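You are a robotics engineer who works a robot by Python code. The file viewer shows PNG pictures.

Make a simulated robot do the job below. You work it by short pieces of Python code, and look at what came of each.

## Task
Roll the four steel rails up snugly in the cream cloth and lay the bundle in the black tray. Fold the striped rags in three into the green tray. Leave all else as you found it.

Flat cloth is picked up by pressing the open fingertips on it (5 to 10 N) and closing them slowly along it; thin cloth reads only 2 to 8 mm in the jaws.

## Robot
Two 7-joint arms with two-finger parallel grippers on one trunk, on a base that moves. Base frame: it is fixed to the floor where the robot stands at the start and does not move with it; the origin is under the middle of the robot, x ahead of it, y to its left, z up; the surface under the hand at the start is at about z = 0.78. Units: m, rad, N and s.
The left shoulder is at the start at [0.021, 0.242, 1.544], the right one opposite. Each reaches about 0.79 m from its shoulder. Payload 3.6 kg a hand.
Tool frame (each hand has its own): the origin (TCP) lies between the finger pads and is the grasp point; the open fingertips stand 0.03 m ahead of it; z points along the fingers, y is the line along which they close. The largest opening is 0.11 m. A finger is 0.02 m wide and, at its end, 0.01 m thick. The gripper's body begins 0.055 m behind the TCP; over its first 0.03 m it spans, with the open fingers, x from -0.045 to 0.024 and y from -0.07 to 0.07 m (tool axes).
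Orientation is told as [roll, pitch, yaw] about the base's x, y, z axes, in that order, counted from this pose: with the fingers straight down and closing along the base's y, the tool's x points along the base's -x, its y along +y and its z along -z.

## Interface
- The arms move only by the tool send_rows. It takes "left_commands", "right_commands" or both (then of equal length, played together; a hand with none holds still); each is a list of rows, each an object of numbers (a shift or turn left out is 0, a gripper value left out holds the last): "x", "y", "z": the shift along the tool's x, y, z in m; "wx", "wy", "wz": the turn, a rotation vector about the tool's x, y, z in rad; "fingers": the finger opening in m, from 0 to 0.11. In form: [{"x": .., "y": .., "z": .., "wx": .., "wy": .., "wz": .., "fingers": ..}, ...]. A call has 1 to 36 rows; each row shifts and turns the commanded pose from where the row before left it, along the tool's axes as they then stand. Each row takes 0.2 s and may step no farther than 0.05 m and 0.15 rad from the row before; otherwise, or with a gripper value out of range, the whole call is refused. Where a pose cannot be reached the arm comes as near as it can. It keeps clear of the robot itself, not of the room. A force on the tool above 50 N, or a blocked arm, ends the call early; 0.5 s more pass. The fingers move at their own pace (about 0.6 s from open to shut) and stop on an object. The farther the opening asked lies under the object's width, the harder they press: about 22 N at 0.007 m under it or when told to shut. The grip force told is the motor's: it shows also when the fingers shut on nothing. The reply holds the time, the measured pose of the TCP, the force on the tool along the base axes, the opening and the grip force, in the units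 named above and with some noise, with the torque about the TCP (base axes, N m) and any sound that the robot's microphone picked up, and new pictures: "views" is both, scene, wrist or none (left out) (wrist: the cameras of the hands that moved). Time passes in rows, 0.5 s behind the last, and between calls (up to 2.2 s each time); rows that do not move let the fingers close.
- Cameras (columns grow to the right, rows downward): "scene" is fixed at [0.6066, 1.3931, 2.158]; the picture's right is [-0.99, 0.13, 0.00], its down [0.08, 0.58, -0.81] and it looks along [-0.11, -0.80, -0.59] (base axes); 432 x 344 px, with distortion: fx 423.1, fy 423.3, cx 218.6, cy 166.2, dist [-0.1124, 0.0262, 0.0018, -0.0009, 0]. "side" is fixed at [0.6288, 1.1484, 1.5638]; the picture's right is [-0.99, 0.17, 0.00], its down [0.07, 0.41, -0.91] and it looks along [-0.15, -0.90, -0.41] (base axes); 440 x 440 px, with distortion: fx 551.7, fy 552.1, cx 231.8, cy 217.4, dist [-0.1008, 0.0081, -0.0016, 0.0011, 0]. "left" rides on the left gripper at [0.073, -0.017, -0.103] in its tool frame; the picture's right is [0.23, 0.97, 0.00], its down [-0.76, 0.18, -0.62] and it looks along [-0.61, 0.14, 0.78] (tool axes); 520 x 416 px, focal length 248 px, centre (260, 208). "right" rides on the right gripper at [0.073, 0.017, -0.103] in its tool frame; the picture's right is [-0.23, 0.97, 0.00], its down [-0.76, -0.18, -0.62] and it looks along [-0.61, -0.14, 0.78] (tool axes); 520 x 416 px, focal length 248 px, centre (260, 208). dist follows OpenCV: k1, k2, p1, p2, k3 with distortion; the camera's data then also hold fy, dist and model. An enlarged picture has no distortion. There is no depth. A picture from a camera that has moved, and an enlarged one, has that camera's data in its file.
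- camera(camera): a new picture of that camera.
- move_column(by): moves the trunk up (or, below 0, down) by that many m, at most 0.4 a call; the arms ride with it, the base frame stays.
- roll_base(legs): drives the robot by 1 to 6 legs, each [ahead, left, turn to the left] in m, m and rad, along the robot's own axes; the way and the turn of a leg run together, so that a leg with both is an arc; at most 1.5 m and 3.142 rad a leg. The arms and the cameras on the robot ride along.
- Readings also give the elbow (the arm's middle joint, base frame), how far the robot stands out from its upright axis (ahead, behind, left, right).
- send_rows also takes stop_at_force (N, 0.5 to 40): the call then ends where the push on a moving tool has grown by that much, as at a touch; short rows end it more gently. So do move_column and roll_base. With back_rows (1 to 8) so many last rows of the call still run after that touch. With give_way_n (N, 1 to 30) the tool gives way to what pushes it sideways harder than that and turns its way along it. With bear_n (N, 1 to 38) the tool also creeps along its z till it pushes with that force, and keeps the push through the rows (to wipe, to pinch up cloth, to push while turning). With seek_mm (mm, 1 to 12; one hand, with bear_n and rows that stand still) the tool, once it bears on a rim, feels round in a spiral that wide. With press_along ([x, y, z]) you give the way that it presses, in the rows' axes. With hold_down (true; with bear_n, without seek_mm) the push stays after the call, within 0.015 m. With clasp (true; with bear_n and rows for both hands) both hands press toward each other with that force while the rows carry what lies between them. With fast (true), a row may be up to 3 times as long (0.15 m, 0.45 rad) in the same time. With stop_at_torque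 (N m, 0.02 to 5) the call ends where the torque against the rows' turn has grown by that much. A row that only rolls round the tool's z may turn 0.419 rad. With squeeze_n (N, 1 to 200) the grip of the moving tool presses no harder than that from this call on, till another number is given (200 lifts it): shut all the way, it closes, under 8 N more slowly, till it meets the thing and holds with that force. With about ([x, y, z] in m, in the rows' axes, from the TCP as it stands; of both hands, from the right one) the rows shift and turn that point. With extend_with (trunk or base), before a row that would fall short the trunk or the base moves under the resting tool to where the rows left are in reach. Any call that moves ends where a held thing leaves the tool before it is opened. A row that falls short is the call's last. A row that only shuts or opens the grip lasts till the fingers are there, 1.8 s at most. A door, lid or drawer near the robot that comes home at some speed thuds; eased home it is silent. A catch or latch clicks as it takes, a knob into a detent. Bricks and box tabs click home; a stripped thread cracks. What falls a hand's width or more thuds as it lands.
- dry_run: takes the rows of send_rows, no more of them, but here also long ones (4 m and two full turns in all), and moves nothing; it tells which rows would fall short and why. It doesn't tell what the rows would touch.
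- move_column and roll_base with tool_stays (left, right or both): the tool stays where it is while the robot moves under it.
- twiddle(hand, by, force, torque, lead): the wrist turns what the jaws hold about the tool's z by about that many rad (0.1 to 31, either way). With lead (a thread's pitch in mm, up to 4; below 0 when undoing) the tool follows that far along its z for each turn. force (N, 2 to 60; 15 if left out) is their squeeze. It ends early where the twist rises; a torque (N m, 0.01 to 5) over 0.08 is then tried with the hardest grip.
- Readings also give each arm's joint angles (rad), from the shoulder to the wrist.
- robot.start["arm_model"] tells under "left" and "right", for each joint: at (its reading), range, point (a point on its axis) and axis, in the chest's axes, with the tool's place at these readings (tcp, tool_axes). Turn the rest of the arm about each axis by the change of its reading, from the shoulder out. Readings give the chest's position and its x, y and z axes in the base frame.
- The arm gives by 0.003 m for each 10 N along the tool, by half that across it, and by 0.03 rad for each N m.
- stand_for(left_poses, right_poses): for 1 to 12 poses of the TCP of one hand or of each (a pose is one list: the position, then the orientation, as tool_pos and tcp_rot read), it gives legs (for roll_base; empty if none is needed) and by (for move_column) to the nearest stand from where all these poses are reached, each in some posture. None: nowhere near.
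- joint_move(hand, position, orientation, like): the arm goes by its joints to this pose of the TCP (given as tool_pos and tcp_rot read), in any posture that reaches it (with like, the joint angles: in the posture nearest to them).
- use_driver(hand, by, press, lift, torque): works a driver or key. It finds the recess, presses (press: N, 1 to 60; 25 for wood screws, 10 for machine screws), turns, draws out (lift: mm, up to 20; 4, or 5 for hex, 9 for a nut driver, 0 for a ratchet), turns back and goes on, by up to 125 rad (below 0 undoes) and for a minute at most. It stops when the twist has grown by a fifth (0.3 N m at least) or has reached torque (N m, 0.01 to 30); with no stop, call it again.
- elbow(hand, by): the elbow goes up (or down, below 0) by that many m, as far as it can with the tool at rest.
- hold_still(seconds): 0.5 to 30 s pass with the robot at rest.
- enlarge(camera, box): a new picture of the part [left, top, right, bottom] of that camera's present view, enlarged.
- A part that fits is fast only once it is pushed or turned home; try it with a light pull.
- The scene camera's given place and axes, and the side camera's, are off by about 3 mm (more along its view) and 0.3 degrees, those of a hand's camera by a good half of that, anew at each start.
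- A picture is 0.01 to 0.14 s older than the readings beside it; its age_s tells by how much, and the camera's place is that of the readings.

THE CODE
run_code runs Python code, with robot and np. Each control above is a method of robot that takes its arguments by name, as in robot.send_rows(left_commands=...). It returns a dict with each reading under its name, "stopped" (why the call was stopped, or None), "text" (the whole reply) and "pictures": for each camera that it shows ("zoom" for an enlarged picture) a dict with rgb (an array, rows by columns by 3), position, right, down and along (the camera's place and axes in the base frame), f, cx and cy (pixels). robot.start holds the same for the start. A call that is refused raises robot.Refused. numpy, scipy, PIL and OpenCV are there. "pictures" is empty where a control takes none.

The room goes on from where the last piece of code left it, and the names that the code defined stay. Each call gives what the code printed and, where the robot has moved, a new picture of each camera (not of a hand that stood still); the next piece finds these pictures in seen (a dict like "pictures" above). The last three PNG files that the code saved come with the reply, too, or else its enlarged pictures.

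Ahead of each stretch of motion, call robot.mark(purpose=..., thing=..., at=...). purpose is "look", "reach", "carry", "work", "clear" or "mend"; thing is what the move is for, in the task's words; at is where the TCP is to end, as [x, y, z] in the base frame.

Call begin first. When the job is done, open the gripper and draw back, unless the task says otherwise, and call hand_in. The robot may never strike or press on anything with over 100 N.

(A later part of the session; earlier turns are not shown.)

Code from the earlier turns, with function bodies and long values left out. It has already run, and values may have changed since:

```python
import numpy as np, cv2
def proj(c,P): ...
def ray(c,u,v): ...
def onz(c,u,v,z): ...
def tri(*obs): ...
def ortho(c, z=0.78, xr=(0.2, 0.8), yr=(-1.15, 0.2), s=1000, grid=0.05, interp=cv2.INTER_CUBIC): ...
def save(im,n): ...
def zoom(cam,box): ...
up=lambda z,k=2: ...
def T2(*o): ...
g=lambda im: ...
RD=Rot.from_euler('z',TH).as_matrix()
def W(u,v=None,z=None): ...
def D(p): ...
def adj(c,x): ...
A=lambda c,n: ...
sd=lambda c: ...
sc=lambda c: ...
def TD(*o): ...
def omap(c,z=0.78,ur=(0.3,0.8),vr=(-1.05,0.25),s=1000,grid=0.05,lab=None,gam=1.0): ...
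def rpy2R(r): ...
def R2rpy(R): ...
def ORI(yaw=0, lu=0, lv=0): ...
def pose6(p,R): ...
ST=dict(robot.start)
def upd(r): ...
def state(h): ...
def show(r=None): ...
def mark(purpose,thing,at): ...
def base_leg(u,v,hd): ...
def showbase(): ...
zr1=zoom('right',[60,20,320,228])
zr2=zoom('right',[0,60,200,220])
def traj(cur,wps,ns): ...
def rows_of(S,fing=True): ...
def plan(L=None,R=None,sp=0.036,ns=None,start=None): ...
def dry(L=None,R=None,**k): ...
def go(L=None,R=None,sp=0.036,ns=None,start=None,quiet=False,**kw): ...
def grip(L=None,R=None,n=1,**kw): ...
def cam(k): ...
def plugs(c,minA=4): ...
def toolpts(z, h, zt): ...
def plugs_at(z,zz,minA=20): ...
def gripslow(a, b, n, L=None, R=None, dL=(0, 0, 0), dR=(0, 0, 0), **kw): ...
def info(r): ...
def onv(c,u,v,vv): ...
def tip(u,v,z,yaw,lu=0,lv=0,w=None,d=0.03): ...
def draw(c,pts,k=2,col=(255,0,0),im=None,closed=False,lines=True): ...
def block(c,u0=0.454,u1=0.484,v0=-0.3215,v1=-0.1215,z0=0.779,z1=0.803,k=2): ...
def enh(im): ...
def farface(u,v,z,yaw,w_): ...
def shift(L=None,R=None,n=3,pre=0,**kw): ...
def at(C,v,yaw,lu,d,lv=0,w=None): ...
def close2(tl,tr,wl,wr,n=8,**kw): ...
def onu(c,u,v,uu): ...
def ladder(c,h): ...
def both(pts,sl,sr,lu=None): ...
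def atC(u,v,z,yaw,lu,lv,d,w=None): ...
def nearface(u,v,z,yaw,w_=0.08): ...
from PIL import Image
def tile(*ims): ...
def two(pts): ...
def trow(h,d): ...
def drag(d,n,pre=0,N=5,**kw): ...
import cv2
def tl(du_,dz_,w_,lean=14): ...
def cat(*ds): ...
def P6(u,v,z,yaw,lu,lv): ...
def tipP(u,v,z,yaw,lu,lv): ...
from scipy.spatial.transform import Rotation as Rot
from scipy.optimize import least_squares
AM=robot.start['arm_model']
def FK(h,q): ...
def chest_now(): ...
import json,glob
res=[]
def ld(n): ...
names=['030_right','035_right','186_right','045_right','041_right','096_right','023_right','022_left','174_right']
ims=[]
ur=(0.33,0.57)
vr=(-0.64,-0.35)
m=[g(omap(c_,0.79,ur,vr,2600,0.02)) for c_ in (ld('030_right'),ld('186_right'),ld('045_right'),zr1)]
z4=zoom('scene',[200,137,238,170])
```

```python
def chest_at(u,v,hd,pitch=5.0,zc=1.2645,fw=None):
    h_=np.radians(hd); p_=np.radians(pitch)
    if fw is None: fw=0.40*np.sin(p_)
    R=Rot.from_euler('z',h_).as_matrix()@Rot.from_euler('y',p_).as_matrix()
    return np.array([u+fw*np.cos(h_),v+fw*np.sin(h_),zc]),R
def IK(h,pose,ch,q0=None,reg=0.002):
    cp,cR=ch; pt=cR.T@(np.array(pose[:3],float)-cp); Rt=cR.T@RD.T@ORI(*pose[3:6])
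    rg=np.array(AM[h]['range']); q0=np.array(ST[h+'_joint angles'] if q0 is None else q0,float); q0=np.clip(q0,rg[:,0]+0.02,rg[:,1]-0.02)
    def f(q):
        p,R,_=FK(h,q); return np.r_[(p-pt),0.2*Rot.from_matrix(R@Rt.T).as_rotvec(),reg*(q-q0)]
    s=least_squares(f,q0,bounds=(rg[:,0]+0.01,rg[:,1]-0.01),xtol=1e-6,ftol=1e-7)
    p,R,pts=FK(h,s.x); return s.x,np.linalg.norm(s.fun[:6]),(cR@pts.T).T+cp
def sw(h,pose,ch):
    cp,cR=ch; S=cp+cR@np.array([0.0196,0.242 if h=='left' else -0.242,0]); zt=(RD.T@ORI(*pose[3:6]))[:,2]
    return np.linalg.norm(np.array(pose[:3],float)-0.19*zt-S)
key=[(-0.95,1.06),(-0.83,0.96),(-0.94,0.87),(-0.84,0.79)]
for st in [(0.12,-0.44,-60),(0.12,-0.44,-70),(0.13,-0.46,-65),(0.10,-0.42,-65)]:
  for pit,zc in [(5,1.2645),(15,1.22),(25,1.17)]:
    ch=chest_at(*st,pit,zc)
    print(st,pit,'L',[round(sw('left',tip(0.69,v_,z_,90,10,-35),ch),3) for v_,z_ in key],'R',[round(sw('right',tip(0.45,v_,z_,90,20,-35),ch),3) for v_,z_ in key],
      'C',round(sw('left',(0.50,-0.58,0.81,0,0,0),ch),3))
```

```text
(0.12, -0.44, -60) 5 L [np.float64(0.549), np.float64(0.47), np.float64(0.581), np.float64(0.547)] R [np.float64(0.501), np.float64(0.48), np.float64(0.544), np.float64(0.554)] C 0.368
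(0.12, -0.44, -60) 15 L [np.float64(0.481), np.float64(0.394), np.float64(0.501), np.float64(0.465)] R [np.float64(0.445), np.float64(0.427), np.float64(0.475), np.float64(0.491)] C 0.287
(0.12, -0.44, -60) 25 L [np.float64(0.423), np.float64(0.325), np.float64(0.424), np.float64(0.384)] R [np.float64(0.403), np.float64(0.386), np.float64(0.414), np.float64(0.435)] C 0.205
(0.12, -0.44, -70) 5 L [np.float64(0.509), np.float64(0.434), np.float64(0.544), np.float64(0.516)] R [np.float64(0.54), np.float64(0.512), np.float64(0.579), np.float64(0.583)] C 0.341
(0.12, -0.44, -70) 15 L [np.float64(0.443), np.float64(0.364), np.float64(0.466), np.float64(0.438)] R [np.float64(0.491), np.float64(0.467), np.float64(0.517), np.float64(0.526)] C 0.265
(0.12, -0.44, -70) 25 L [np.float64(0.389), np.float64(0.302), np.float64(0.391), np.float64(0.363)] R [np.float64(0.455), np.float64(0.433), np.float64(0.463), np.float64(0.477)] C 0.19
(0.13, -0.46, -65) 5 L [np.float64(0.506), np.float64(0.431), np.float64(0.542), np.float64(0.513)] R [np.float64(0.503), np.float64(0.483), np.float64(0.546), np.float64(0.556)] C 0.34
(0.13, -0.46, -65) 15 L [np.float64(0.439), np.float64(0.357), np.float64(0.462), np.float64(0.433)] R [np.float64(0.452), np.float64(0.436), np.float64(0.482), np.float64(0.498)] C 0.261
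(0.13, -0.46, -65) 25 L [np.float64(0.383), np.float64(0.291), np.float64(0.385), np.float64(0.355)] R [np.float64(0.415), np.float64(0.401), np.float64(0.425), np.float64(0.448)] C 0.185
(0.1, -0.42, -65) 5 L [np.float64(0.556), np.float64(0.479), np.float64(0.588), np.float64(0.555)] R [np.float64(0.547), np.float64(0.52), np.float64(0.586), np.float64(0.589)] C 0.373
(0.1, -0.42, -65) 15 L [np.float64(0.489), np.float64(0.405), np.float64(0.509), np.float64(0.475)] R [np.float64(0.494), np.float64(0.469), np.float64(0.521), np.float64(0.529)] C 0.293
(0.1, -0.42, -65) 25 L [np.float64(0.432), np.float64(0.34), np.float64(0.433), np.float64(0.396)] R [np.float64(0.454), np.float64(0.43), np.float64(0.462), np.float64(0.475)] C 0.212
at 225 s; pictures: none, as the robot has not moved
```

```python
fs=sorted(glob.glob('pics/*_right.json'))+sorted(glob.glob('pics/*_left.json'))
cand=[]
for f in fs:
    c_=json.load(open(f)); p=D(c_['position']); al=RD.T@np.array(c_['along'])
    if p[0]<0.42 and c_['f']<260: cand.append((f[5:-5],np.round(p,2),np.round(al,2)))
for c_ in cand: print(c_)
print(robot.start['stands out'])
```

```text
('000_right', array([ 0.32, -0.27,  1.14]), array([ 0.62, -0.02, -0.78]))
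('001_right', array([ 0.32, -0.27,  1.14]), array([ 0.62, -0.02, -0.78]))
('020_right', array([ 0.32, -0.27,  1.14]), array([ 0.62, -0.02, -0.78]))
('023_right', array([ 0.38, -0.48,  1.14]), array([ 0.6 , -0.14, -0.78]))
('028_right', array([ 0.38, -0.48,  1.05]), array([ 0.6 , -0.14, -0.78]))
('030_right', array([ 0.38, -0.48,  1.05]), array([ 0.6 , -0.14, -0.78]))
('057_right', array([ 0.35, -0.63,  0.96]), array([ 0.14,  0.61, -0.78]))
('303_right', array([ 0.41, -0.28,  0.92]), array([ 0.15,  0.61, -0.78]))
('307_right', array([ 0.4 , -0.28,  0.94]), array([ 0.14,  0.61, -0.78]))
('000_left', array([ 0.22, -0.01,  1.14]), array([ 0.56,  0.27, -0.78]))
('001_left', array([ 0.22, -0.01,  1.14]), array([ 0.56,  0.27, -0.78]))
('020_left', array([ 0.22, -0.01,  1.14]), array([ 0.56,  0.27, -0.78]))
('022_left', array([ 0.33, -0.21,  1.14]), array([ 0.61,  0.15, -0.78]))
('028_left', array([ 0.33, -0.22,  1.05]), array([ 0.61,  0.15, -0.78]))
('030_left', array([ 0.33, -0.22,  1.05]), array([ 0.61,  0.15, -0.78]))
('050_left', array([0.4 , 0.06, 0.99]), array([ 0.14, -0.61, -0.78]))
('057_left', array([0.4 , 0.06, 0.99]), array([ 0.14, -0.61, -0.78]))
('064_left', array([0.4 , 0.06, 0.99]), array([ 0.14, -0.61, -0.78]))
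('068_left', array([0.4 , 0.06, 0.99]), array([ 0.14, -0.61, -0.78]))
('072_left', array([0.4 , 0.06, 0.99]), array([ 0.14, -0.61, -0.78]))
('078_left', array([0.4 , 0.06, 0.99]), array([ 0.14, -0.61, -0.78]))
('083_left', array([0.4 , 0.06, 0.99]), array([ 0.14, -0.61, -0.78]))
('088_left', array([0.4 , 0.06, 0.99]), array([ 0.14, -0.61, -0.78]))
('091_left', array([0.4 , 0.06, 0.99]), array([ 0.14, -0.61, -0.78]))
('240_left', array([0.39, 0.02, 0.93]), array([ 0.42, -0.79, -0.45]))
('245_left', array([0.39, 0.02, 0.93]), array([ 0.42, -0.79, -0.45]))
('248_left', array([0.4 , 0.02, 0.93]), array([ 0.42, -0.79, -0.45]))
('253_left', array([0.4 , 0.02, 0.93]), array([ 0.42, -0.79, -0.45]))
('303_left', array([0.41, 0.01, 0.92]), array([ 0.14, -0.61, -0.78]))
('307_left', array([0.4 , 0.01, 0.94]), array([ 0.14, -0.61, -0.78]))
[0.39, 0.27, 0.3, 0.56]
at 225 s; pictures: none, as the robot has not moved
```

```python
m=[g(omap(ld(n_),0.15,(-0.3,0.5),(-0.8,0.3),700,0.1)) for n_ in ('307_right','307_left','057_right','000_right')]
save(np.vstack([np.hstack(m[:2]),np.hstack(m[2:])]),'m.png')
```

```text
at 225 s; pictures: m.png
```

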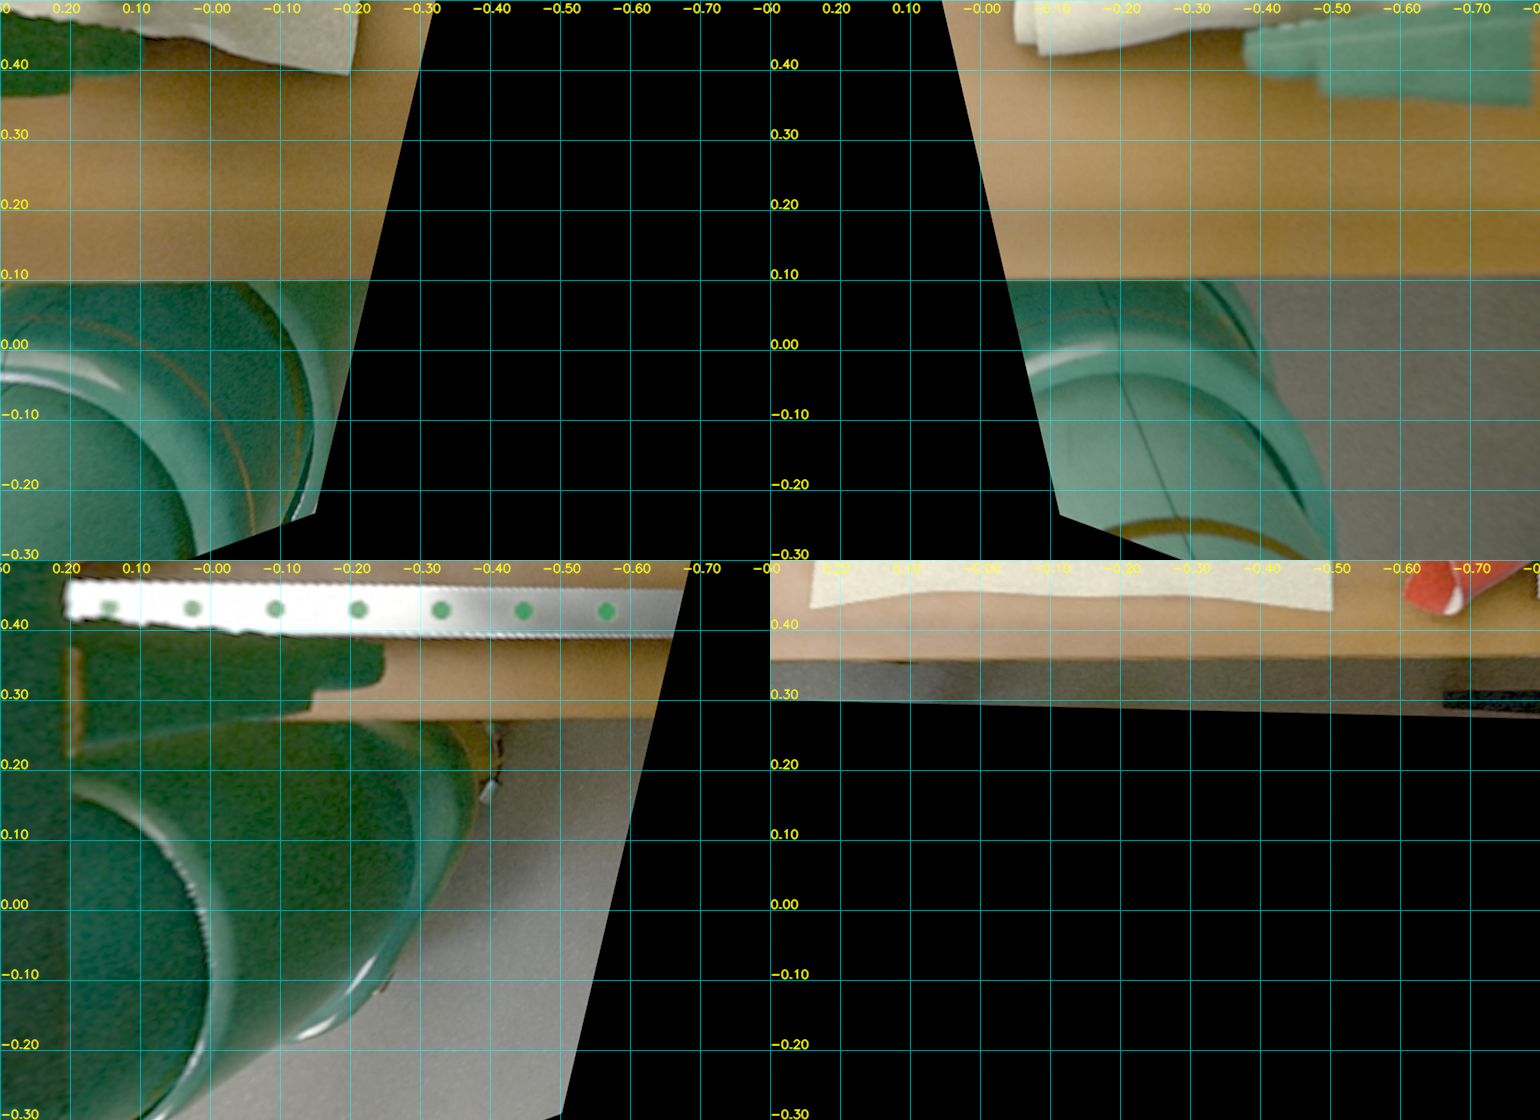

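```python
def base_desk():
    x,y,t=ST['robot x, y, heading']; p=D([x,y,0]); return np.array([p[0],p[1],np.degrees(t)+11.6])
def arc(p0,p1):
    h0=np.radians(p0[2]); th=np.radians(p1[2]-p0[2]); d=np.array(p1[:2])-np.array(p0[:2])
    d=np.array([[np.cos(h0),np.sin(h0)],[-np.sin(h0),np.cos(h0)]])@d
    if abs(th)>1e-6:
        V=np.array([[np.sin(th),-(1-np.cos(th))],[1-np.cos(th),np.sin(th)]])/th; d=np.linalg.solve(V,d)
    return [float(d[0]),float(d[1]),float(th)]
b0=base_desk(); print(b0)
print(base_leg(0.12,-0.44,-63), arc(b0,(0.12,-0.44,-63)))
legs=[arc(b0,(0.105,-0.26,-35)),arc((0.105,-0.26,-35),(0.12,-0.44,-63))]; print(legs)
```

```text
[ 0.1328 -0.0675  0.1408]
[0.1929628051796161, -0.34155239563864226, -1.10201562198777] [0.19296280517961603, -0.34155239563864226, -1.10201562198777]
[[0.031655257181550794, -0.1950454692605406, -0.6133234314293575], [0.147148495432218, -0.10783987952617059, -0.4886921905584123]]
at 225 s; pictures: none, as the robot has not moved
```

```python
mark('reach','striped rags',(0.48,-0.84,0.913))
r=robot.roll_base(legs=legs); upd(r); print(r['stopped']); show(r); print(base_desk(), ST['stands out'])
```

```text
None
left p [ 0.4816 -0.8377  0.9137] o [-152.1    6.5  -12.4] w 0.0525 gf 0.1 F [0.5 0.2 0.1] elb [ 0.59 -0.54  1.12] q [ 1.11  0.51 -1.32  1.57  1.41 -1.7  -0.02]
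right p [ 0.3527 -0.9013  0.9126] o [ 27.6   6.4 -12.3] w 0.0522 gf 0.0 F [-0.1 -0.2  0.2] elb [ 0.04 -0.85  1.12] q [ 1.16  0.14 -1.39  1.32  1.39 -1.74  0.12]
[  0.125   -0.4376 -62.9991] [0.56, 0.32, 0.44, 0.32]
at 229 s; pictures: scene, right, left, side
```

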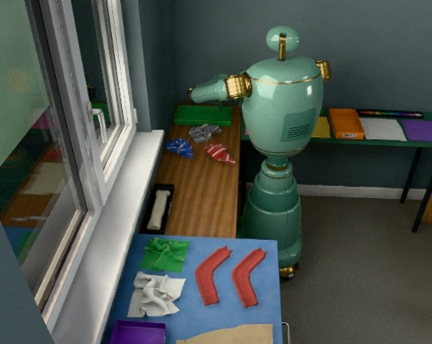

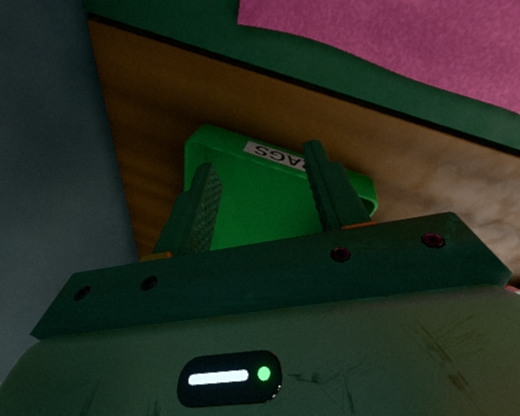

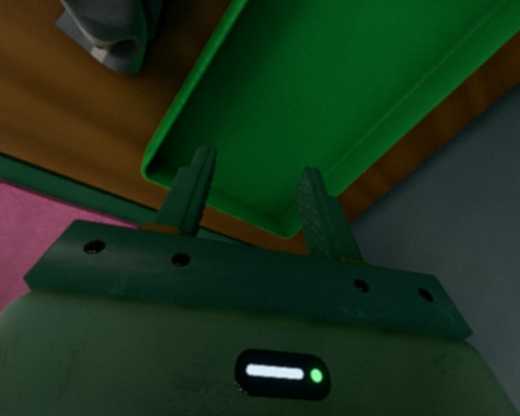

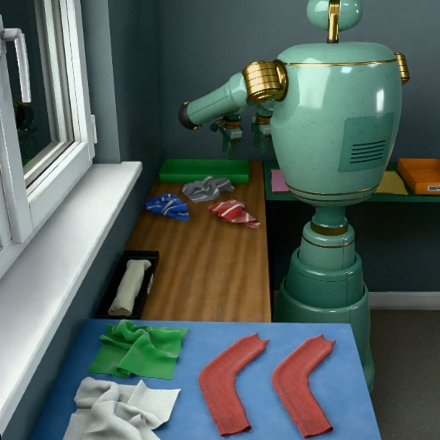

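```python
RS=zoom('side',[203,187,265,239]); RC=zoom('scene',[200,137,238,170])
GS=zoom('side',[178,165,240,212]); GC=zoom('scene',[185,116,226,148])
BS=zoom('side',[140,182,196,232]); BC=zoom('scene',[162,132,198,164])
save(tile(g(up(RS)),g(up(RC))),'r.png'); save(tile(g(up(GS)),g(up(GC))),'g.png'); save(tile(g(up(BS)),g(up(BC))),'b.png')
```

```text
at 229 s; pictures: r.png, g.png, b.png
```

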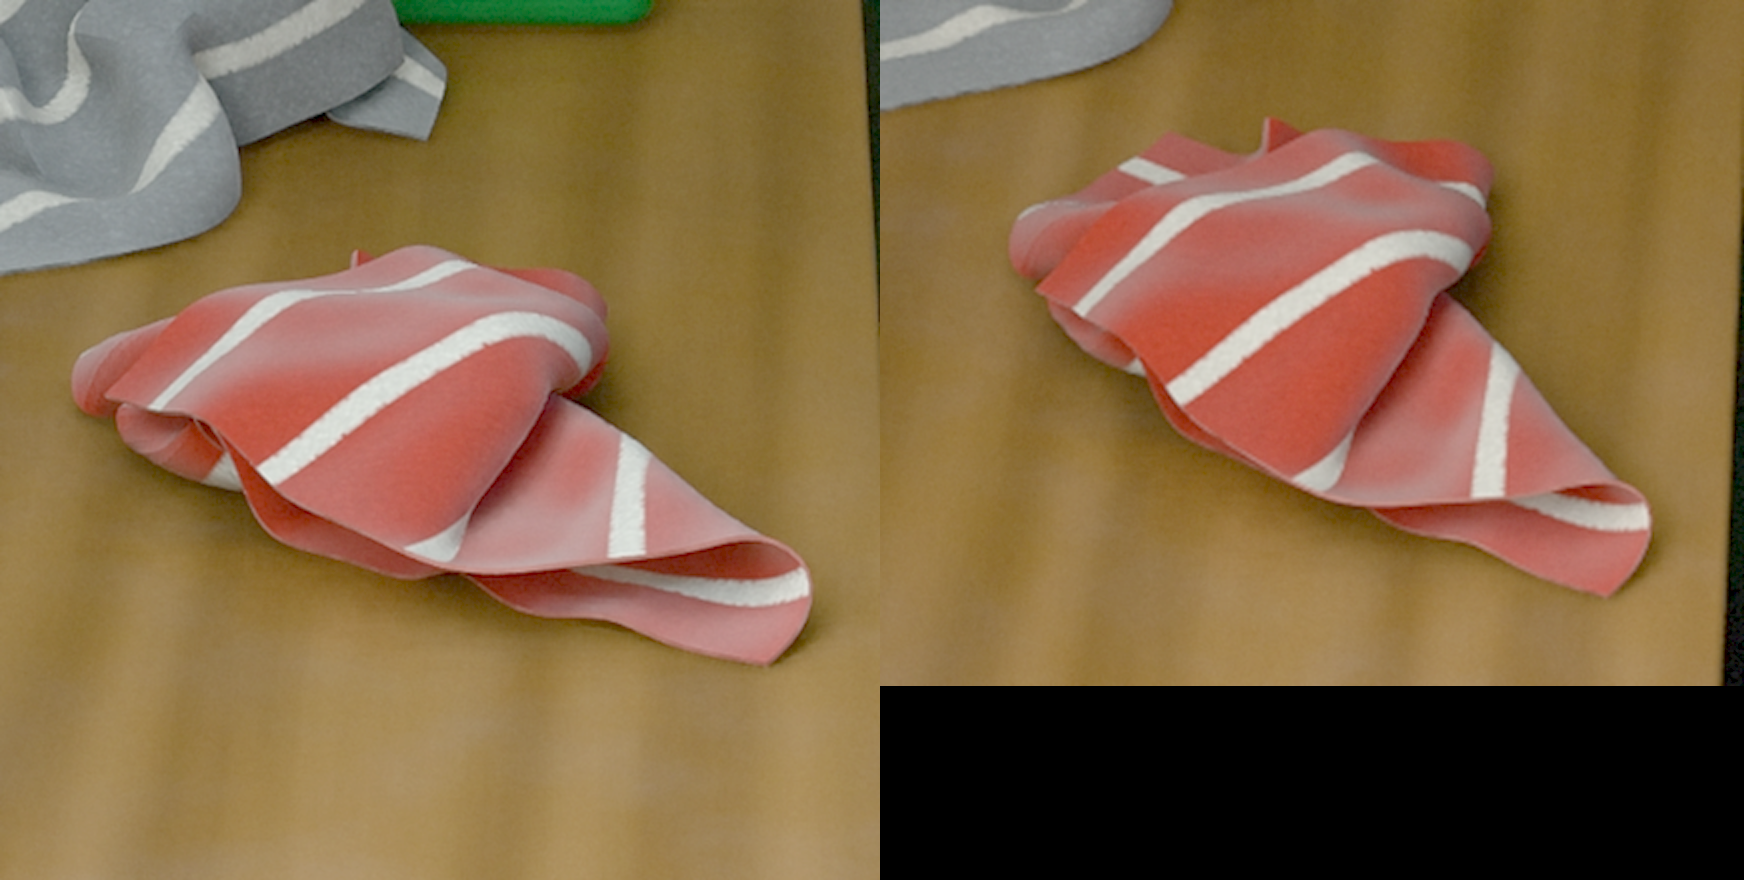

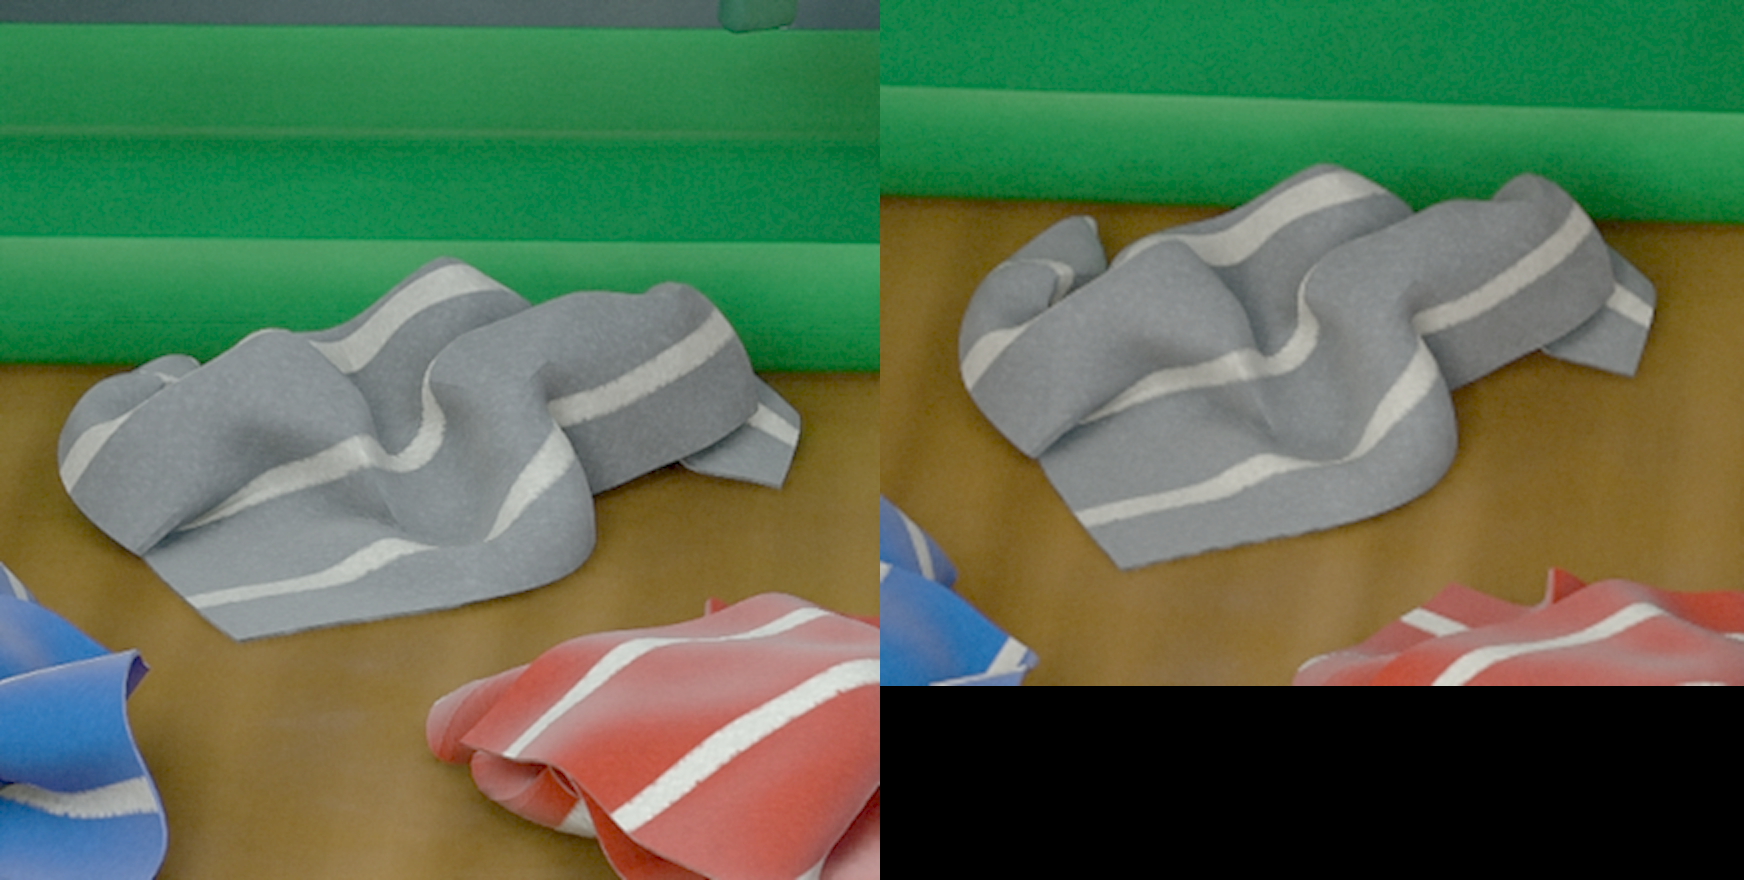

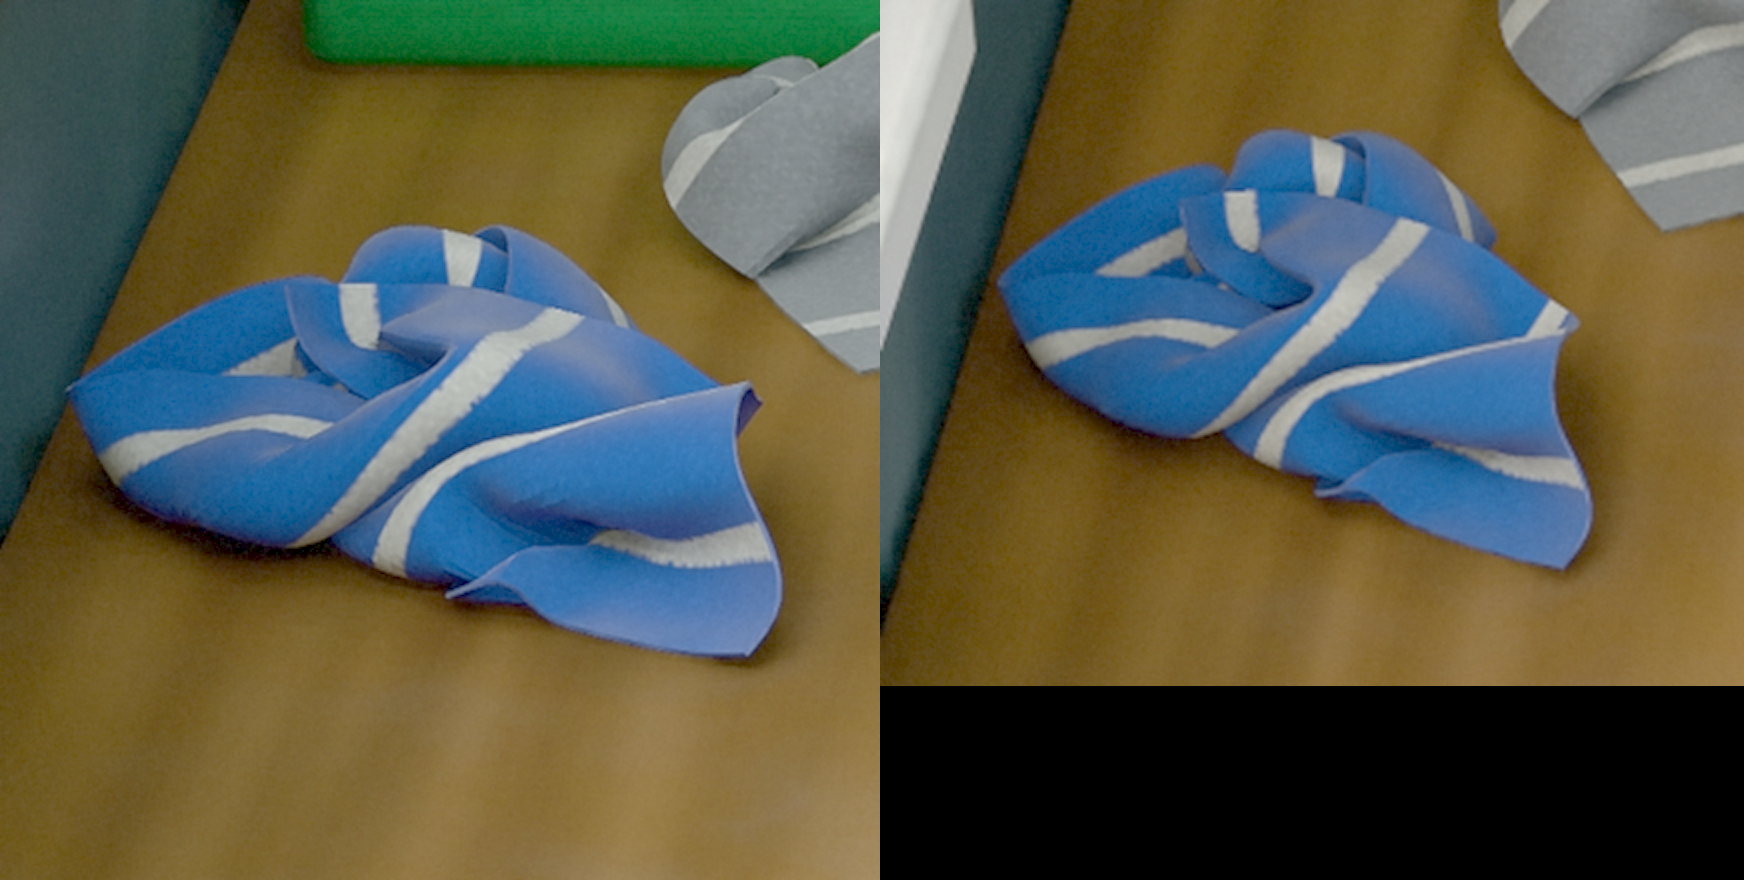

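```python
def T2(S,C_,ps,pc,extra=None):
    obs=[(sd(S),ps[0]/2,ps[1]/2),(sc(C_),(pc[0]-880)/2,pc[1]/2)]
    if extra: obs+=extra
    o=tri(*obs); o=o[0] if isinstance(o,tuple) else o
    return np.round(D(o),4)
for nm,ps,pc,pr in [('G1',(238,640),(1123,569),(638,661)),('G1 stripe',(197,603),(1085,520),(597,698)),('G2',(780,488),(1635,375),(228,414)),('G2 stripe',(798,437),(1650,318),(152,422)),('tab in',(683,460),(1543,348),(243,485)),('pleat',(143,553),(1036,457),(549,740))]:
    print(nm,T2(GS,GC,ps,pc),T2(GS,GC,ps,pc,[(zr1,pr[0]/2,pr[1]/2)]),np.round(D(onz(sd(GS),ps[0]/2,ps[1]/2,0.78)),4),np.round(D(onz(zr1,pr[0]/2,pr[1]/2,0.78)),4))
ur=(0.42,0.68); vr=(-0.82,-0.58)
m=[g(omap(c_,0.782,ur,vr,3000,0.02)) for c_ in (zr1,sc(GC),zr2,cam('left'))]
save(np.vstack([np.hstack(m[:2]),np.hstack(m[2:])]),'m.png')
```

```text
G1 [ 0.5913 -0.5984  0.7826] [ 0.5911 -0.6022  0.7802] [ 0.5917 -0.6047  0.78  ] [ 0.5895 -0.6018  0.78  ]
G1 stripe [ 0.6046 -0.6223  0.783 ] [ 0.6046 -0.6258  0.7808] [ 0.6049 -0.6294  0.78  ] [ 0.6039 -0.6257  0.78  ]
G2 [ 0.4553 -0.7177  0.7787] [ 0.4548 -0.7121  0.7814] [ 0.4552 -0.7146  0.78  ] [ 0.4546 -0.7126  0.78  ]
G2 stripe [ 0.4516 -0.7379  0.7858] [ 0.451  -0.7375  0.7859] [ 0.4516 -0.7527  0.78  ] [ 0.451  -0.7414  0.78  ]
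tab in [ 0.4819 -0.7179  0.7866] [ 0.4809 -0.7197  0.7853] [ 0.4824 -0.7347  0.78  ] [ 0.4802 -0.7226  0.78  ]
pleat [ 0.6218 -0.6503  0.7855] [ 0.6217 -0.6549  0.7825] [ 0.6228 -0.6637  0.78  ] [ 0.6212 -0.6553  0.78  ]
at 229 s; pictures: m.png
```

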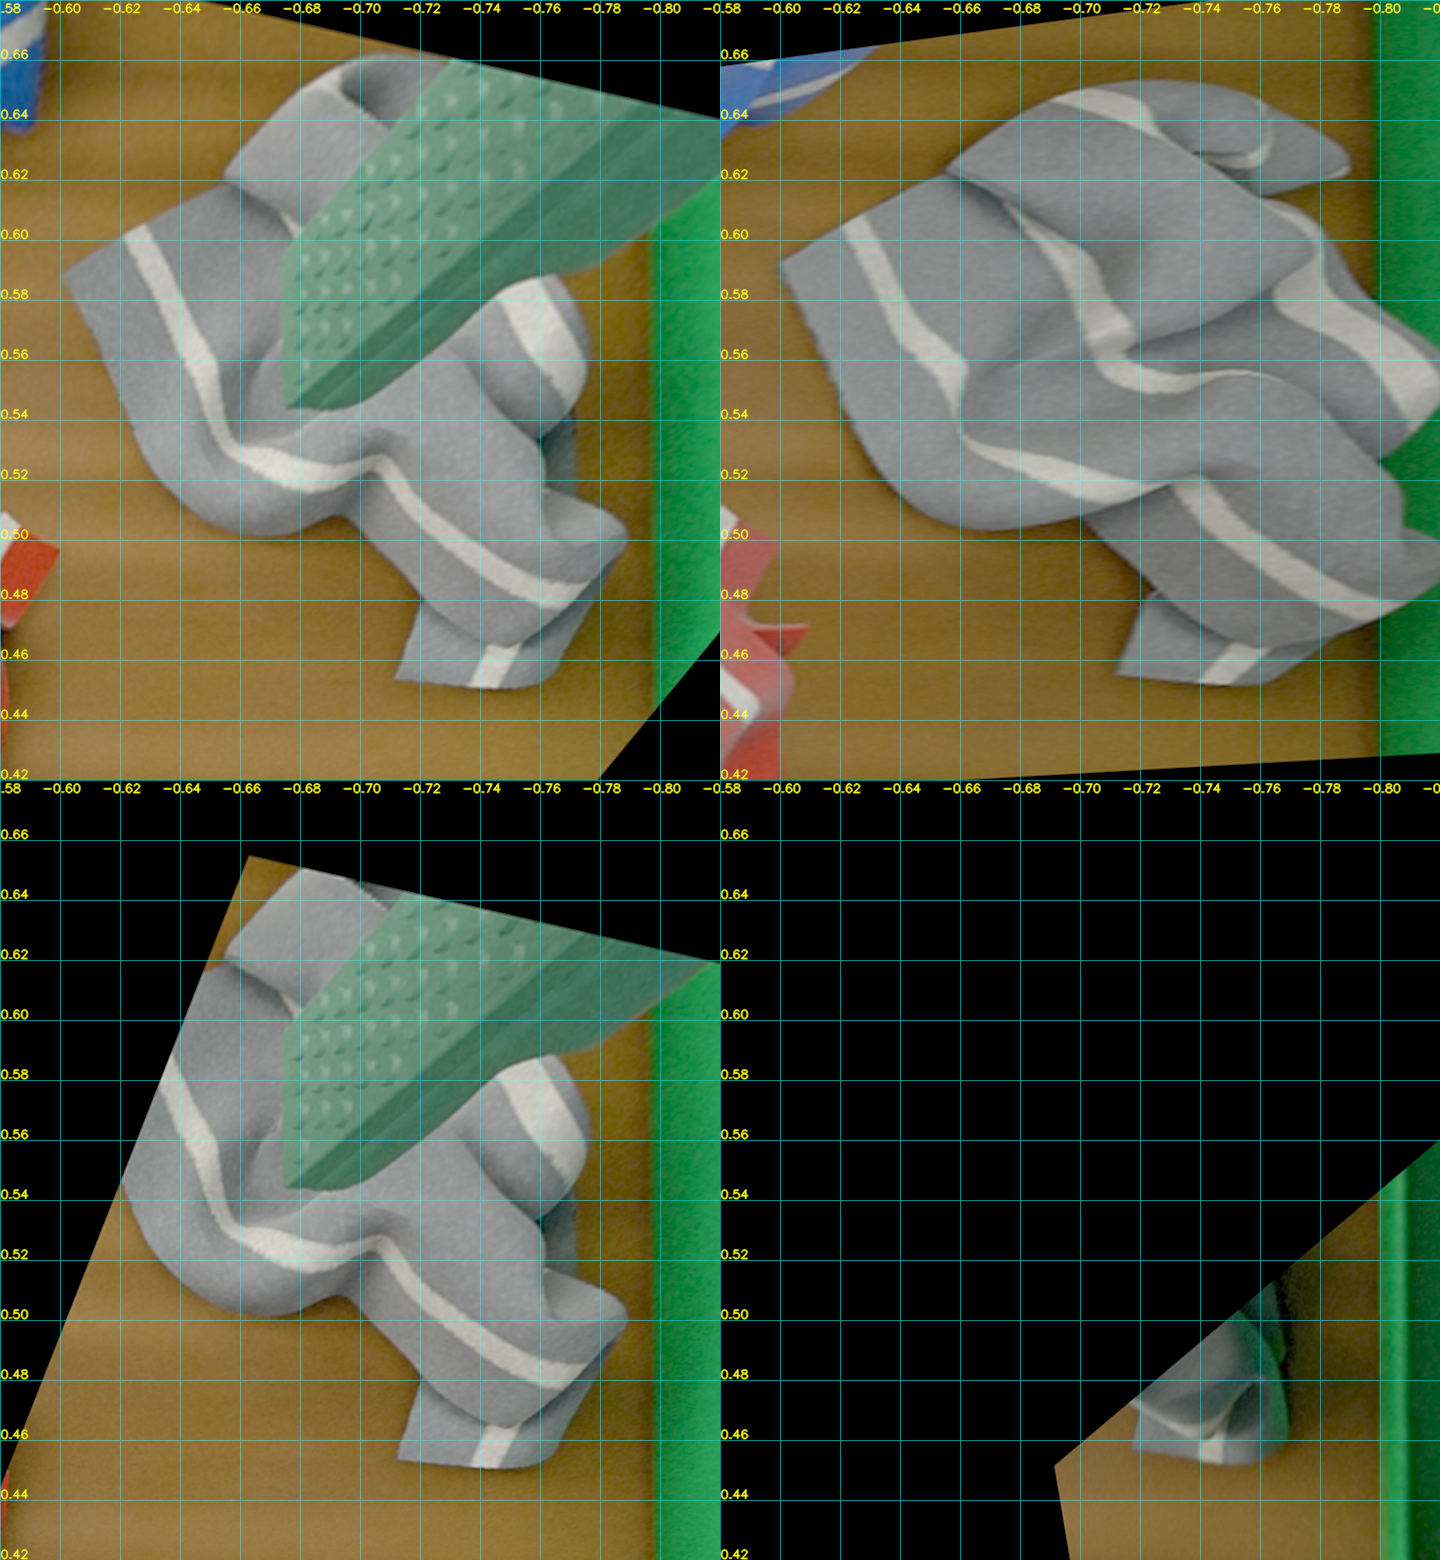

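```python
print(state('left'),state('right'))
L=[(0.53,-0.72,0.925,-200,3,-6,0.04),(0.576,-0.622,0.915,-244,0,0,0.030)]
R=[(0.38,-0.82,0.94,60,3,-6,0.04),(0.40,-0.75,0.95,90,0,0,0.030)]
d_=dry(L=L,R=R)
```

```text
[   0.4816   -0.8377    0.9137 -152.0748    6.4963  -12.4059    0.0525] [  0.3527  -0.9013   0.9126  27.5788   6.3951 -12.2638   0.0522]
15 rows: every row is in reach
at 229 s; pictures: scene, side
```

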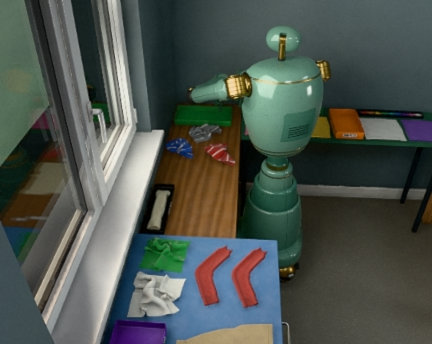

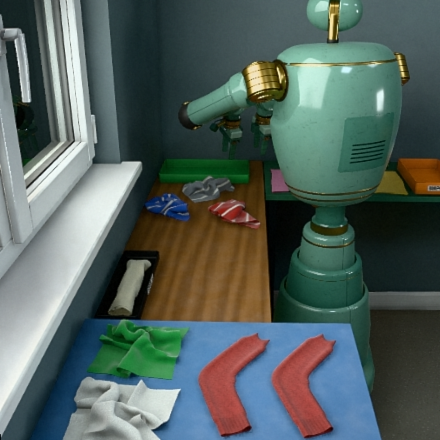

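```python
mark('reach','grey striped rag',(0.575,-0.622,0.811))
r=go(L=L,R=R,quiet=True); print(r['stopped'])
if not r['stopped']:
    r=robot.move_column(by=-0.05); upd(r); print(r['stopped']); show(r)
    cp,cR=chest_now(); print(cp, np.degrees(np.arcsin(-cR[2,0])), ST['stands out'], ST['trunk travel left (down, up)'])
save(g(omap(cam('left'),0.78,(0.50,0.68),(-0.76,-0.56),4500,0.01)),'m.png')
```

```text
["left joints allow a turn about the tool's z of: [1.222, -4.712]", "right joints allow a turn about the tool's z of: [3.665, -2.443]"]
None
None
left p [ 0.5753 -0.6218  0.8657] o [-243.9    0.1    0. ] w 0.0313 gf 0.1 F [ 0.4  0.1 -0.4] elb [ 0.66 -0.35  1.12] q [ 0.87  1.18 -1.15  2.09  1.65 -1.69 -1.76]
right p [ 0.4003 -0.749   0.9005] o [90.   0.1  0.2] w 0.0302 gf 0.0 F [-0.7 -0.7  0.2] elb [ 0.12 -0.83  1.1 ] q [ 1.34 -0.11 -1.55  1.37  1.82 -1.88 -0.58]
[ 0.1423 -0.4764  1.2148] 7.076819909761668 [0.49, 0.32, 0.59, 0.3] [-0.328, 0.435]
at 233 s; pictures: scene, right, left, side, m.png
```

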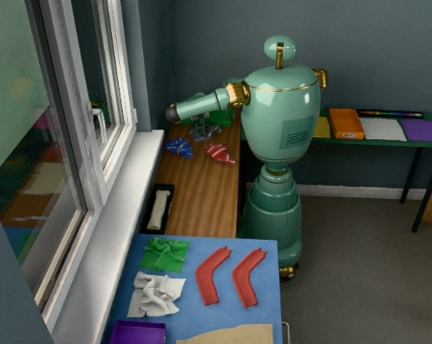

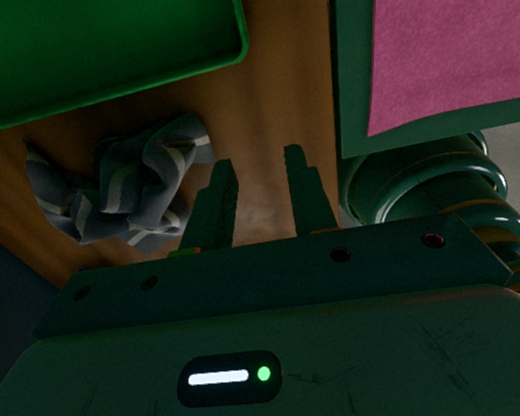

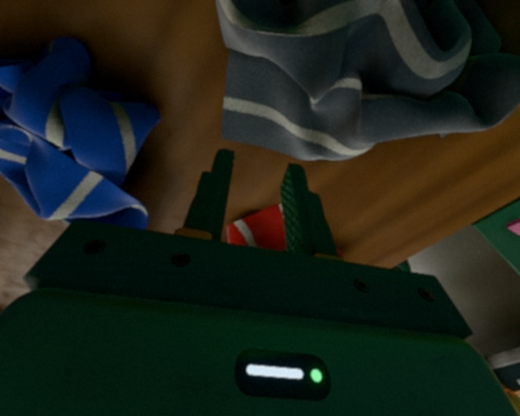

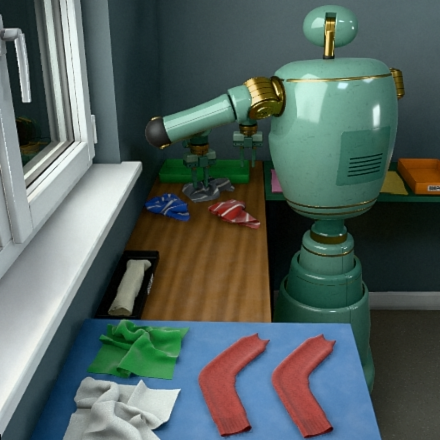

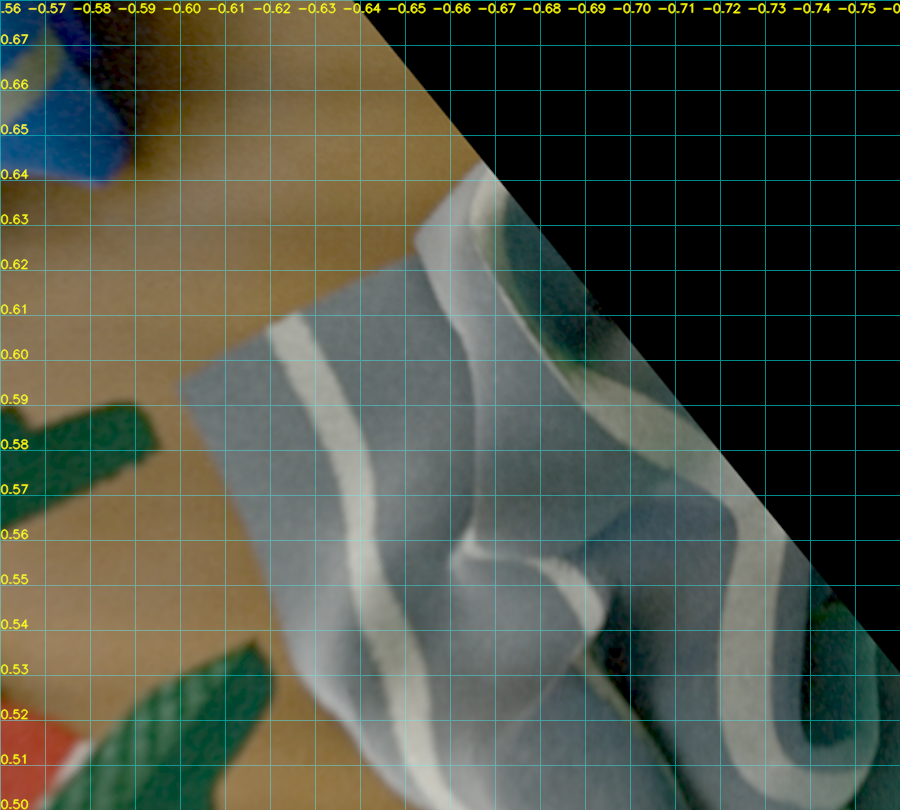

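```python
def pinch(h,edir,a=0.030,n=7,N=6,pre=2,keep=0.5):
    # edir: desk direction (deg) from the outer to the inner finger; keep=0.5 keeps the inner finger still
    e=np.array([np.cos(np.radians(edir)),np.sin(np.radians(edir)),0])
    rows=[{} for _ in range(pre)]
    ws=np.linspace(a,0,n+1)
    for i in range(n):
        sh=(max(ws[i],0.003)-max(ws[i+1],0.003))*keep
        rows.append(dict(trow(h,e*sh),fingers=float(ws[i+1])))
    r=robot.send_rows(**{h+'_commands':rows},bear_n=N); upd(r); print(r['stopped']); show(r); return r
r=go(L=[(0.577,-0.619,0.828,-245,0,0,0.030),(0.577,-0.619,0.811,-245,0,0,0.030)],ns=[2,2],quiet=True); print(r['stopped'],r['left_wrist_force'])
if not r['stopped']:
    r=pinch('left',205)
z=zoom('side',[178,165,240,212]); save(g(up(z)),'z.png')
zl=zoom('left',[170,70,350,230]); save(g(up(zl)),'l.png')
```

```text
["left joints allow a turn about the tool's z of: [1.047, -4.887]"]
None [1.0, 0.7, 4.6]
None
left p [ 0.5657 -0.6248  0.8116] o [-244.9   -0.1   -0.2] w 0.0017 gf 2.0 F [1.5 1.3 5.3] elb [ 0.65 -0.36  1.09] q [ 0.77  1.1  -1.18  1.99  1.49 -1.58 -1.83]
right p [ 0.4004 -0.7492  0.8997] o [90.   0.   0.2] w 0.0302 gf 0.1 F [-0.6 -0.8  0.4] elb [ 0.12 -0.83  1.1 ] q [ 1.34 -0.11 -1.55  1.37  1.82 -1.88 -0.59]
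at 242 s; pictures: scene, left, side, z.png, l.png
```

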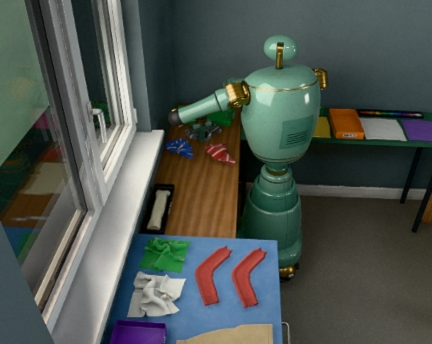

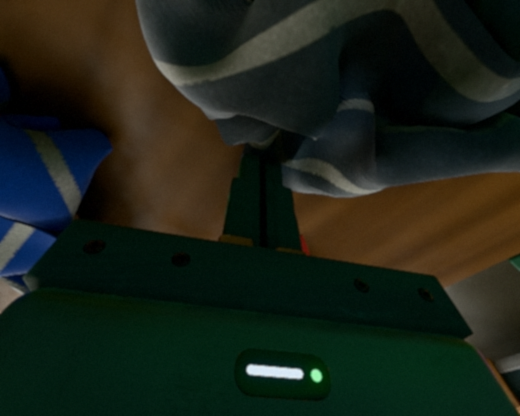

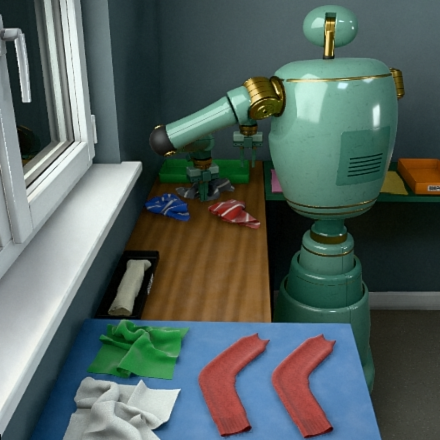

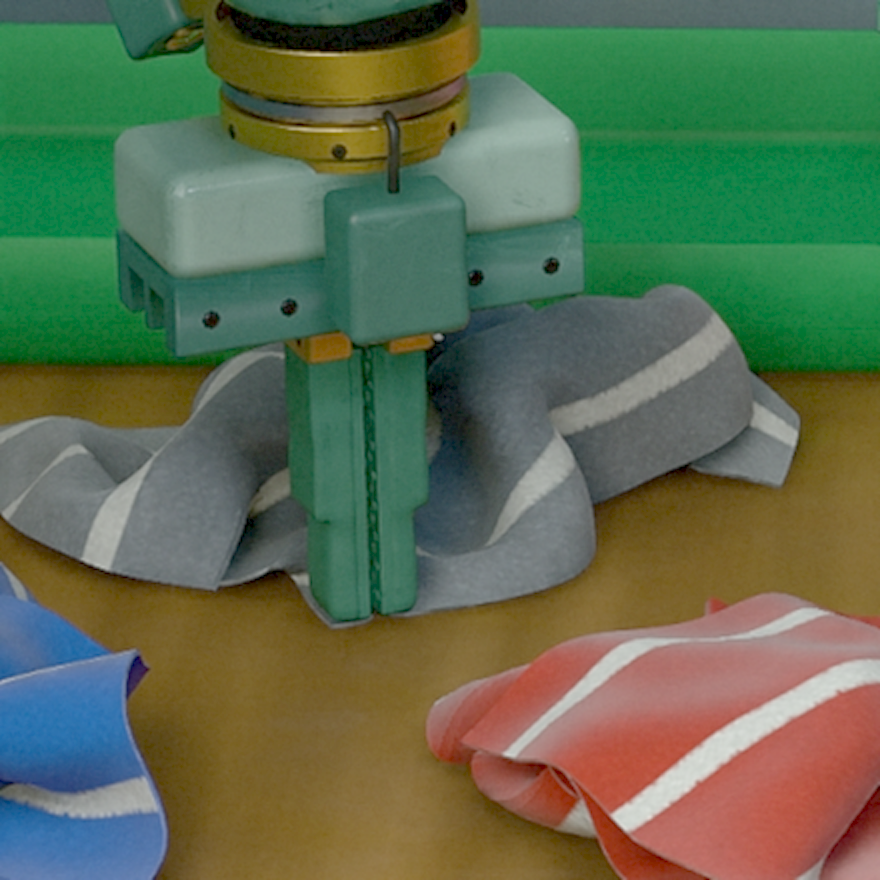

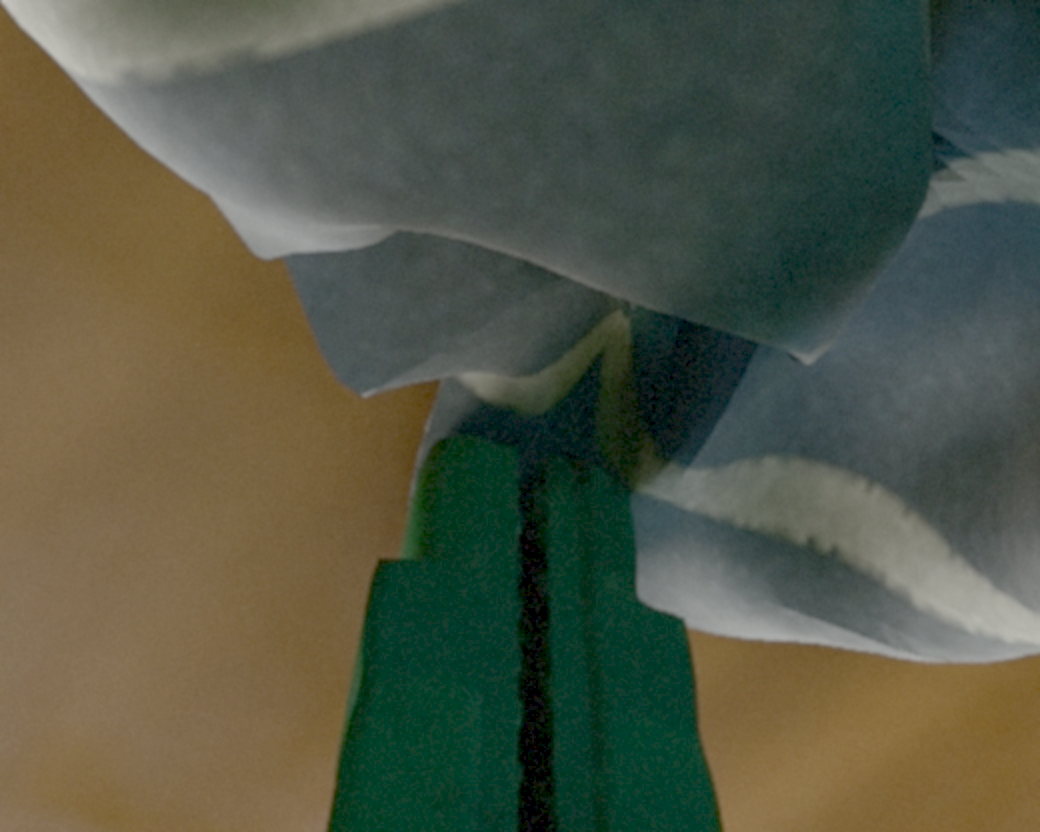

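```python
mark('work','grey striped rag',(0.615,-0.635,0.915))
r=go(L=[(0.570,-0.625,0.84,-245,0,0,0.0),(0.615,-0.635,0.915,-250,0,0,0.0)],R=[(0.41,-0.745,0.895,90,0,0,0.030),(0.44,-0.735,0.885,90,0,0,0.030)],ns=[2,4])
z=zoom('side',[165,150,245,215]); save(g(up(z)),'z.png')
save(g(up(cam('right'))),'r.png')
```

```text
["left joints allow a turn about the tool's z of: [1.047, -4.887]", "right joints allow a turn about the tool's z of: [3.84, -2.269]"]
left p [ 0.6144 -0.6355  0.9132] o [-250.     0.3   -0. ] w 0.0 gf 17.2 F [ 0.4  0.1 -0.2] elb [ 0.67 -0.35  1.14] q [ 0.98  1.22 -1.09  2.03  1.83 -1.8  -1.94]
right p [ 0.4393 -0.7358  0.885 ] o [90.   0.1 -0.2] w 0.0302 gf 0.1 F [-0.7 -0.9  0.5] elb [ 0.16 -0.8   1.1 ] q [ 1.3  -0.26 -1.55  1.14  1.75 -1.84 -0.68]
at 244 s; pictures: scene, right, left, side, z.png, r.png
```

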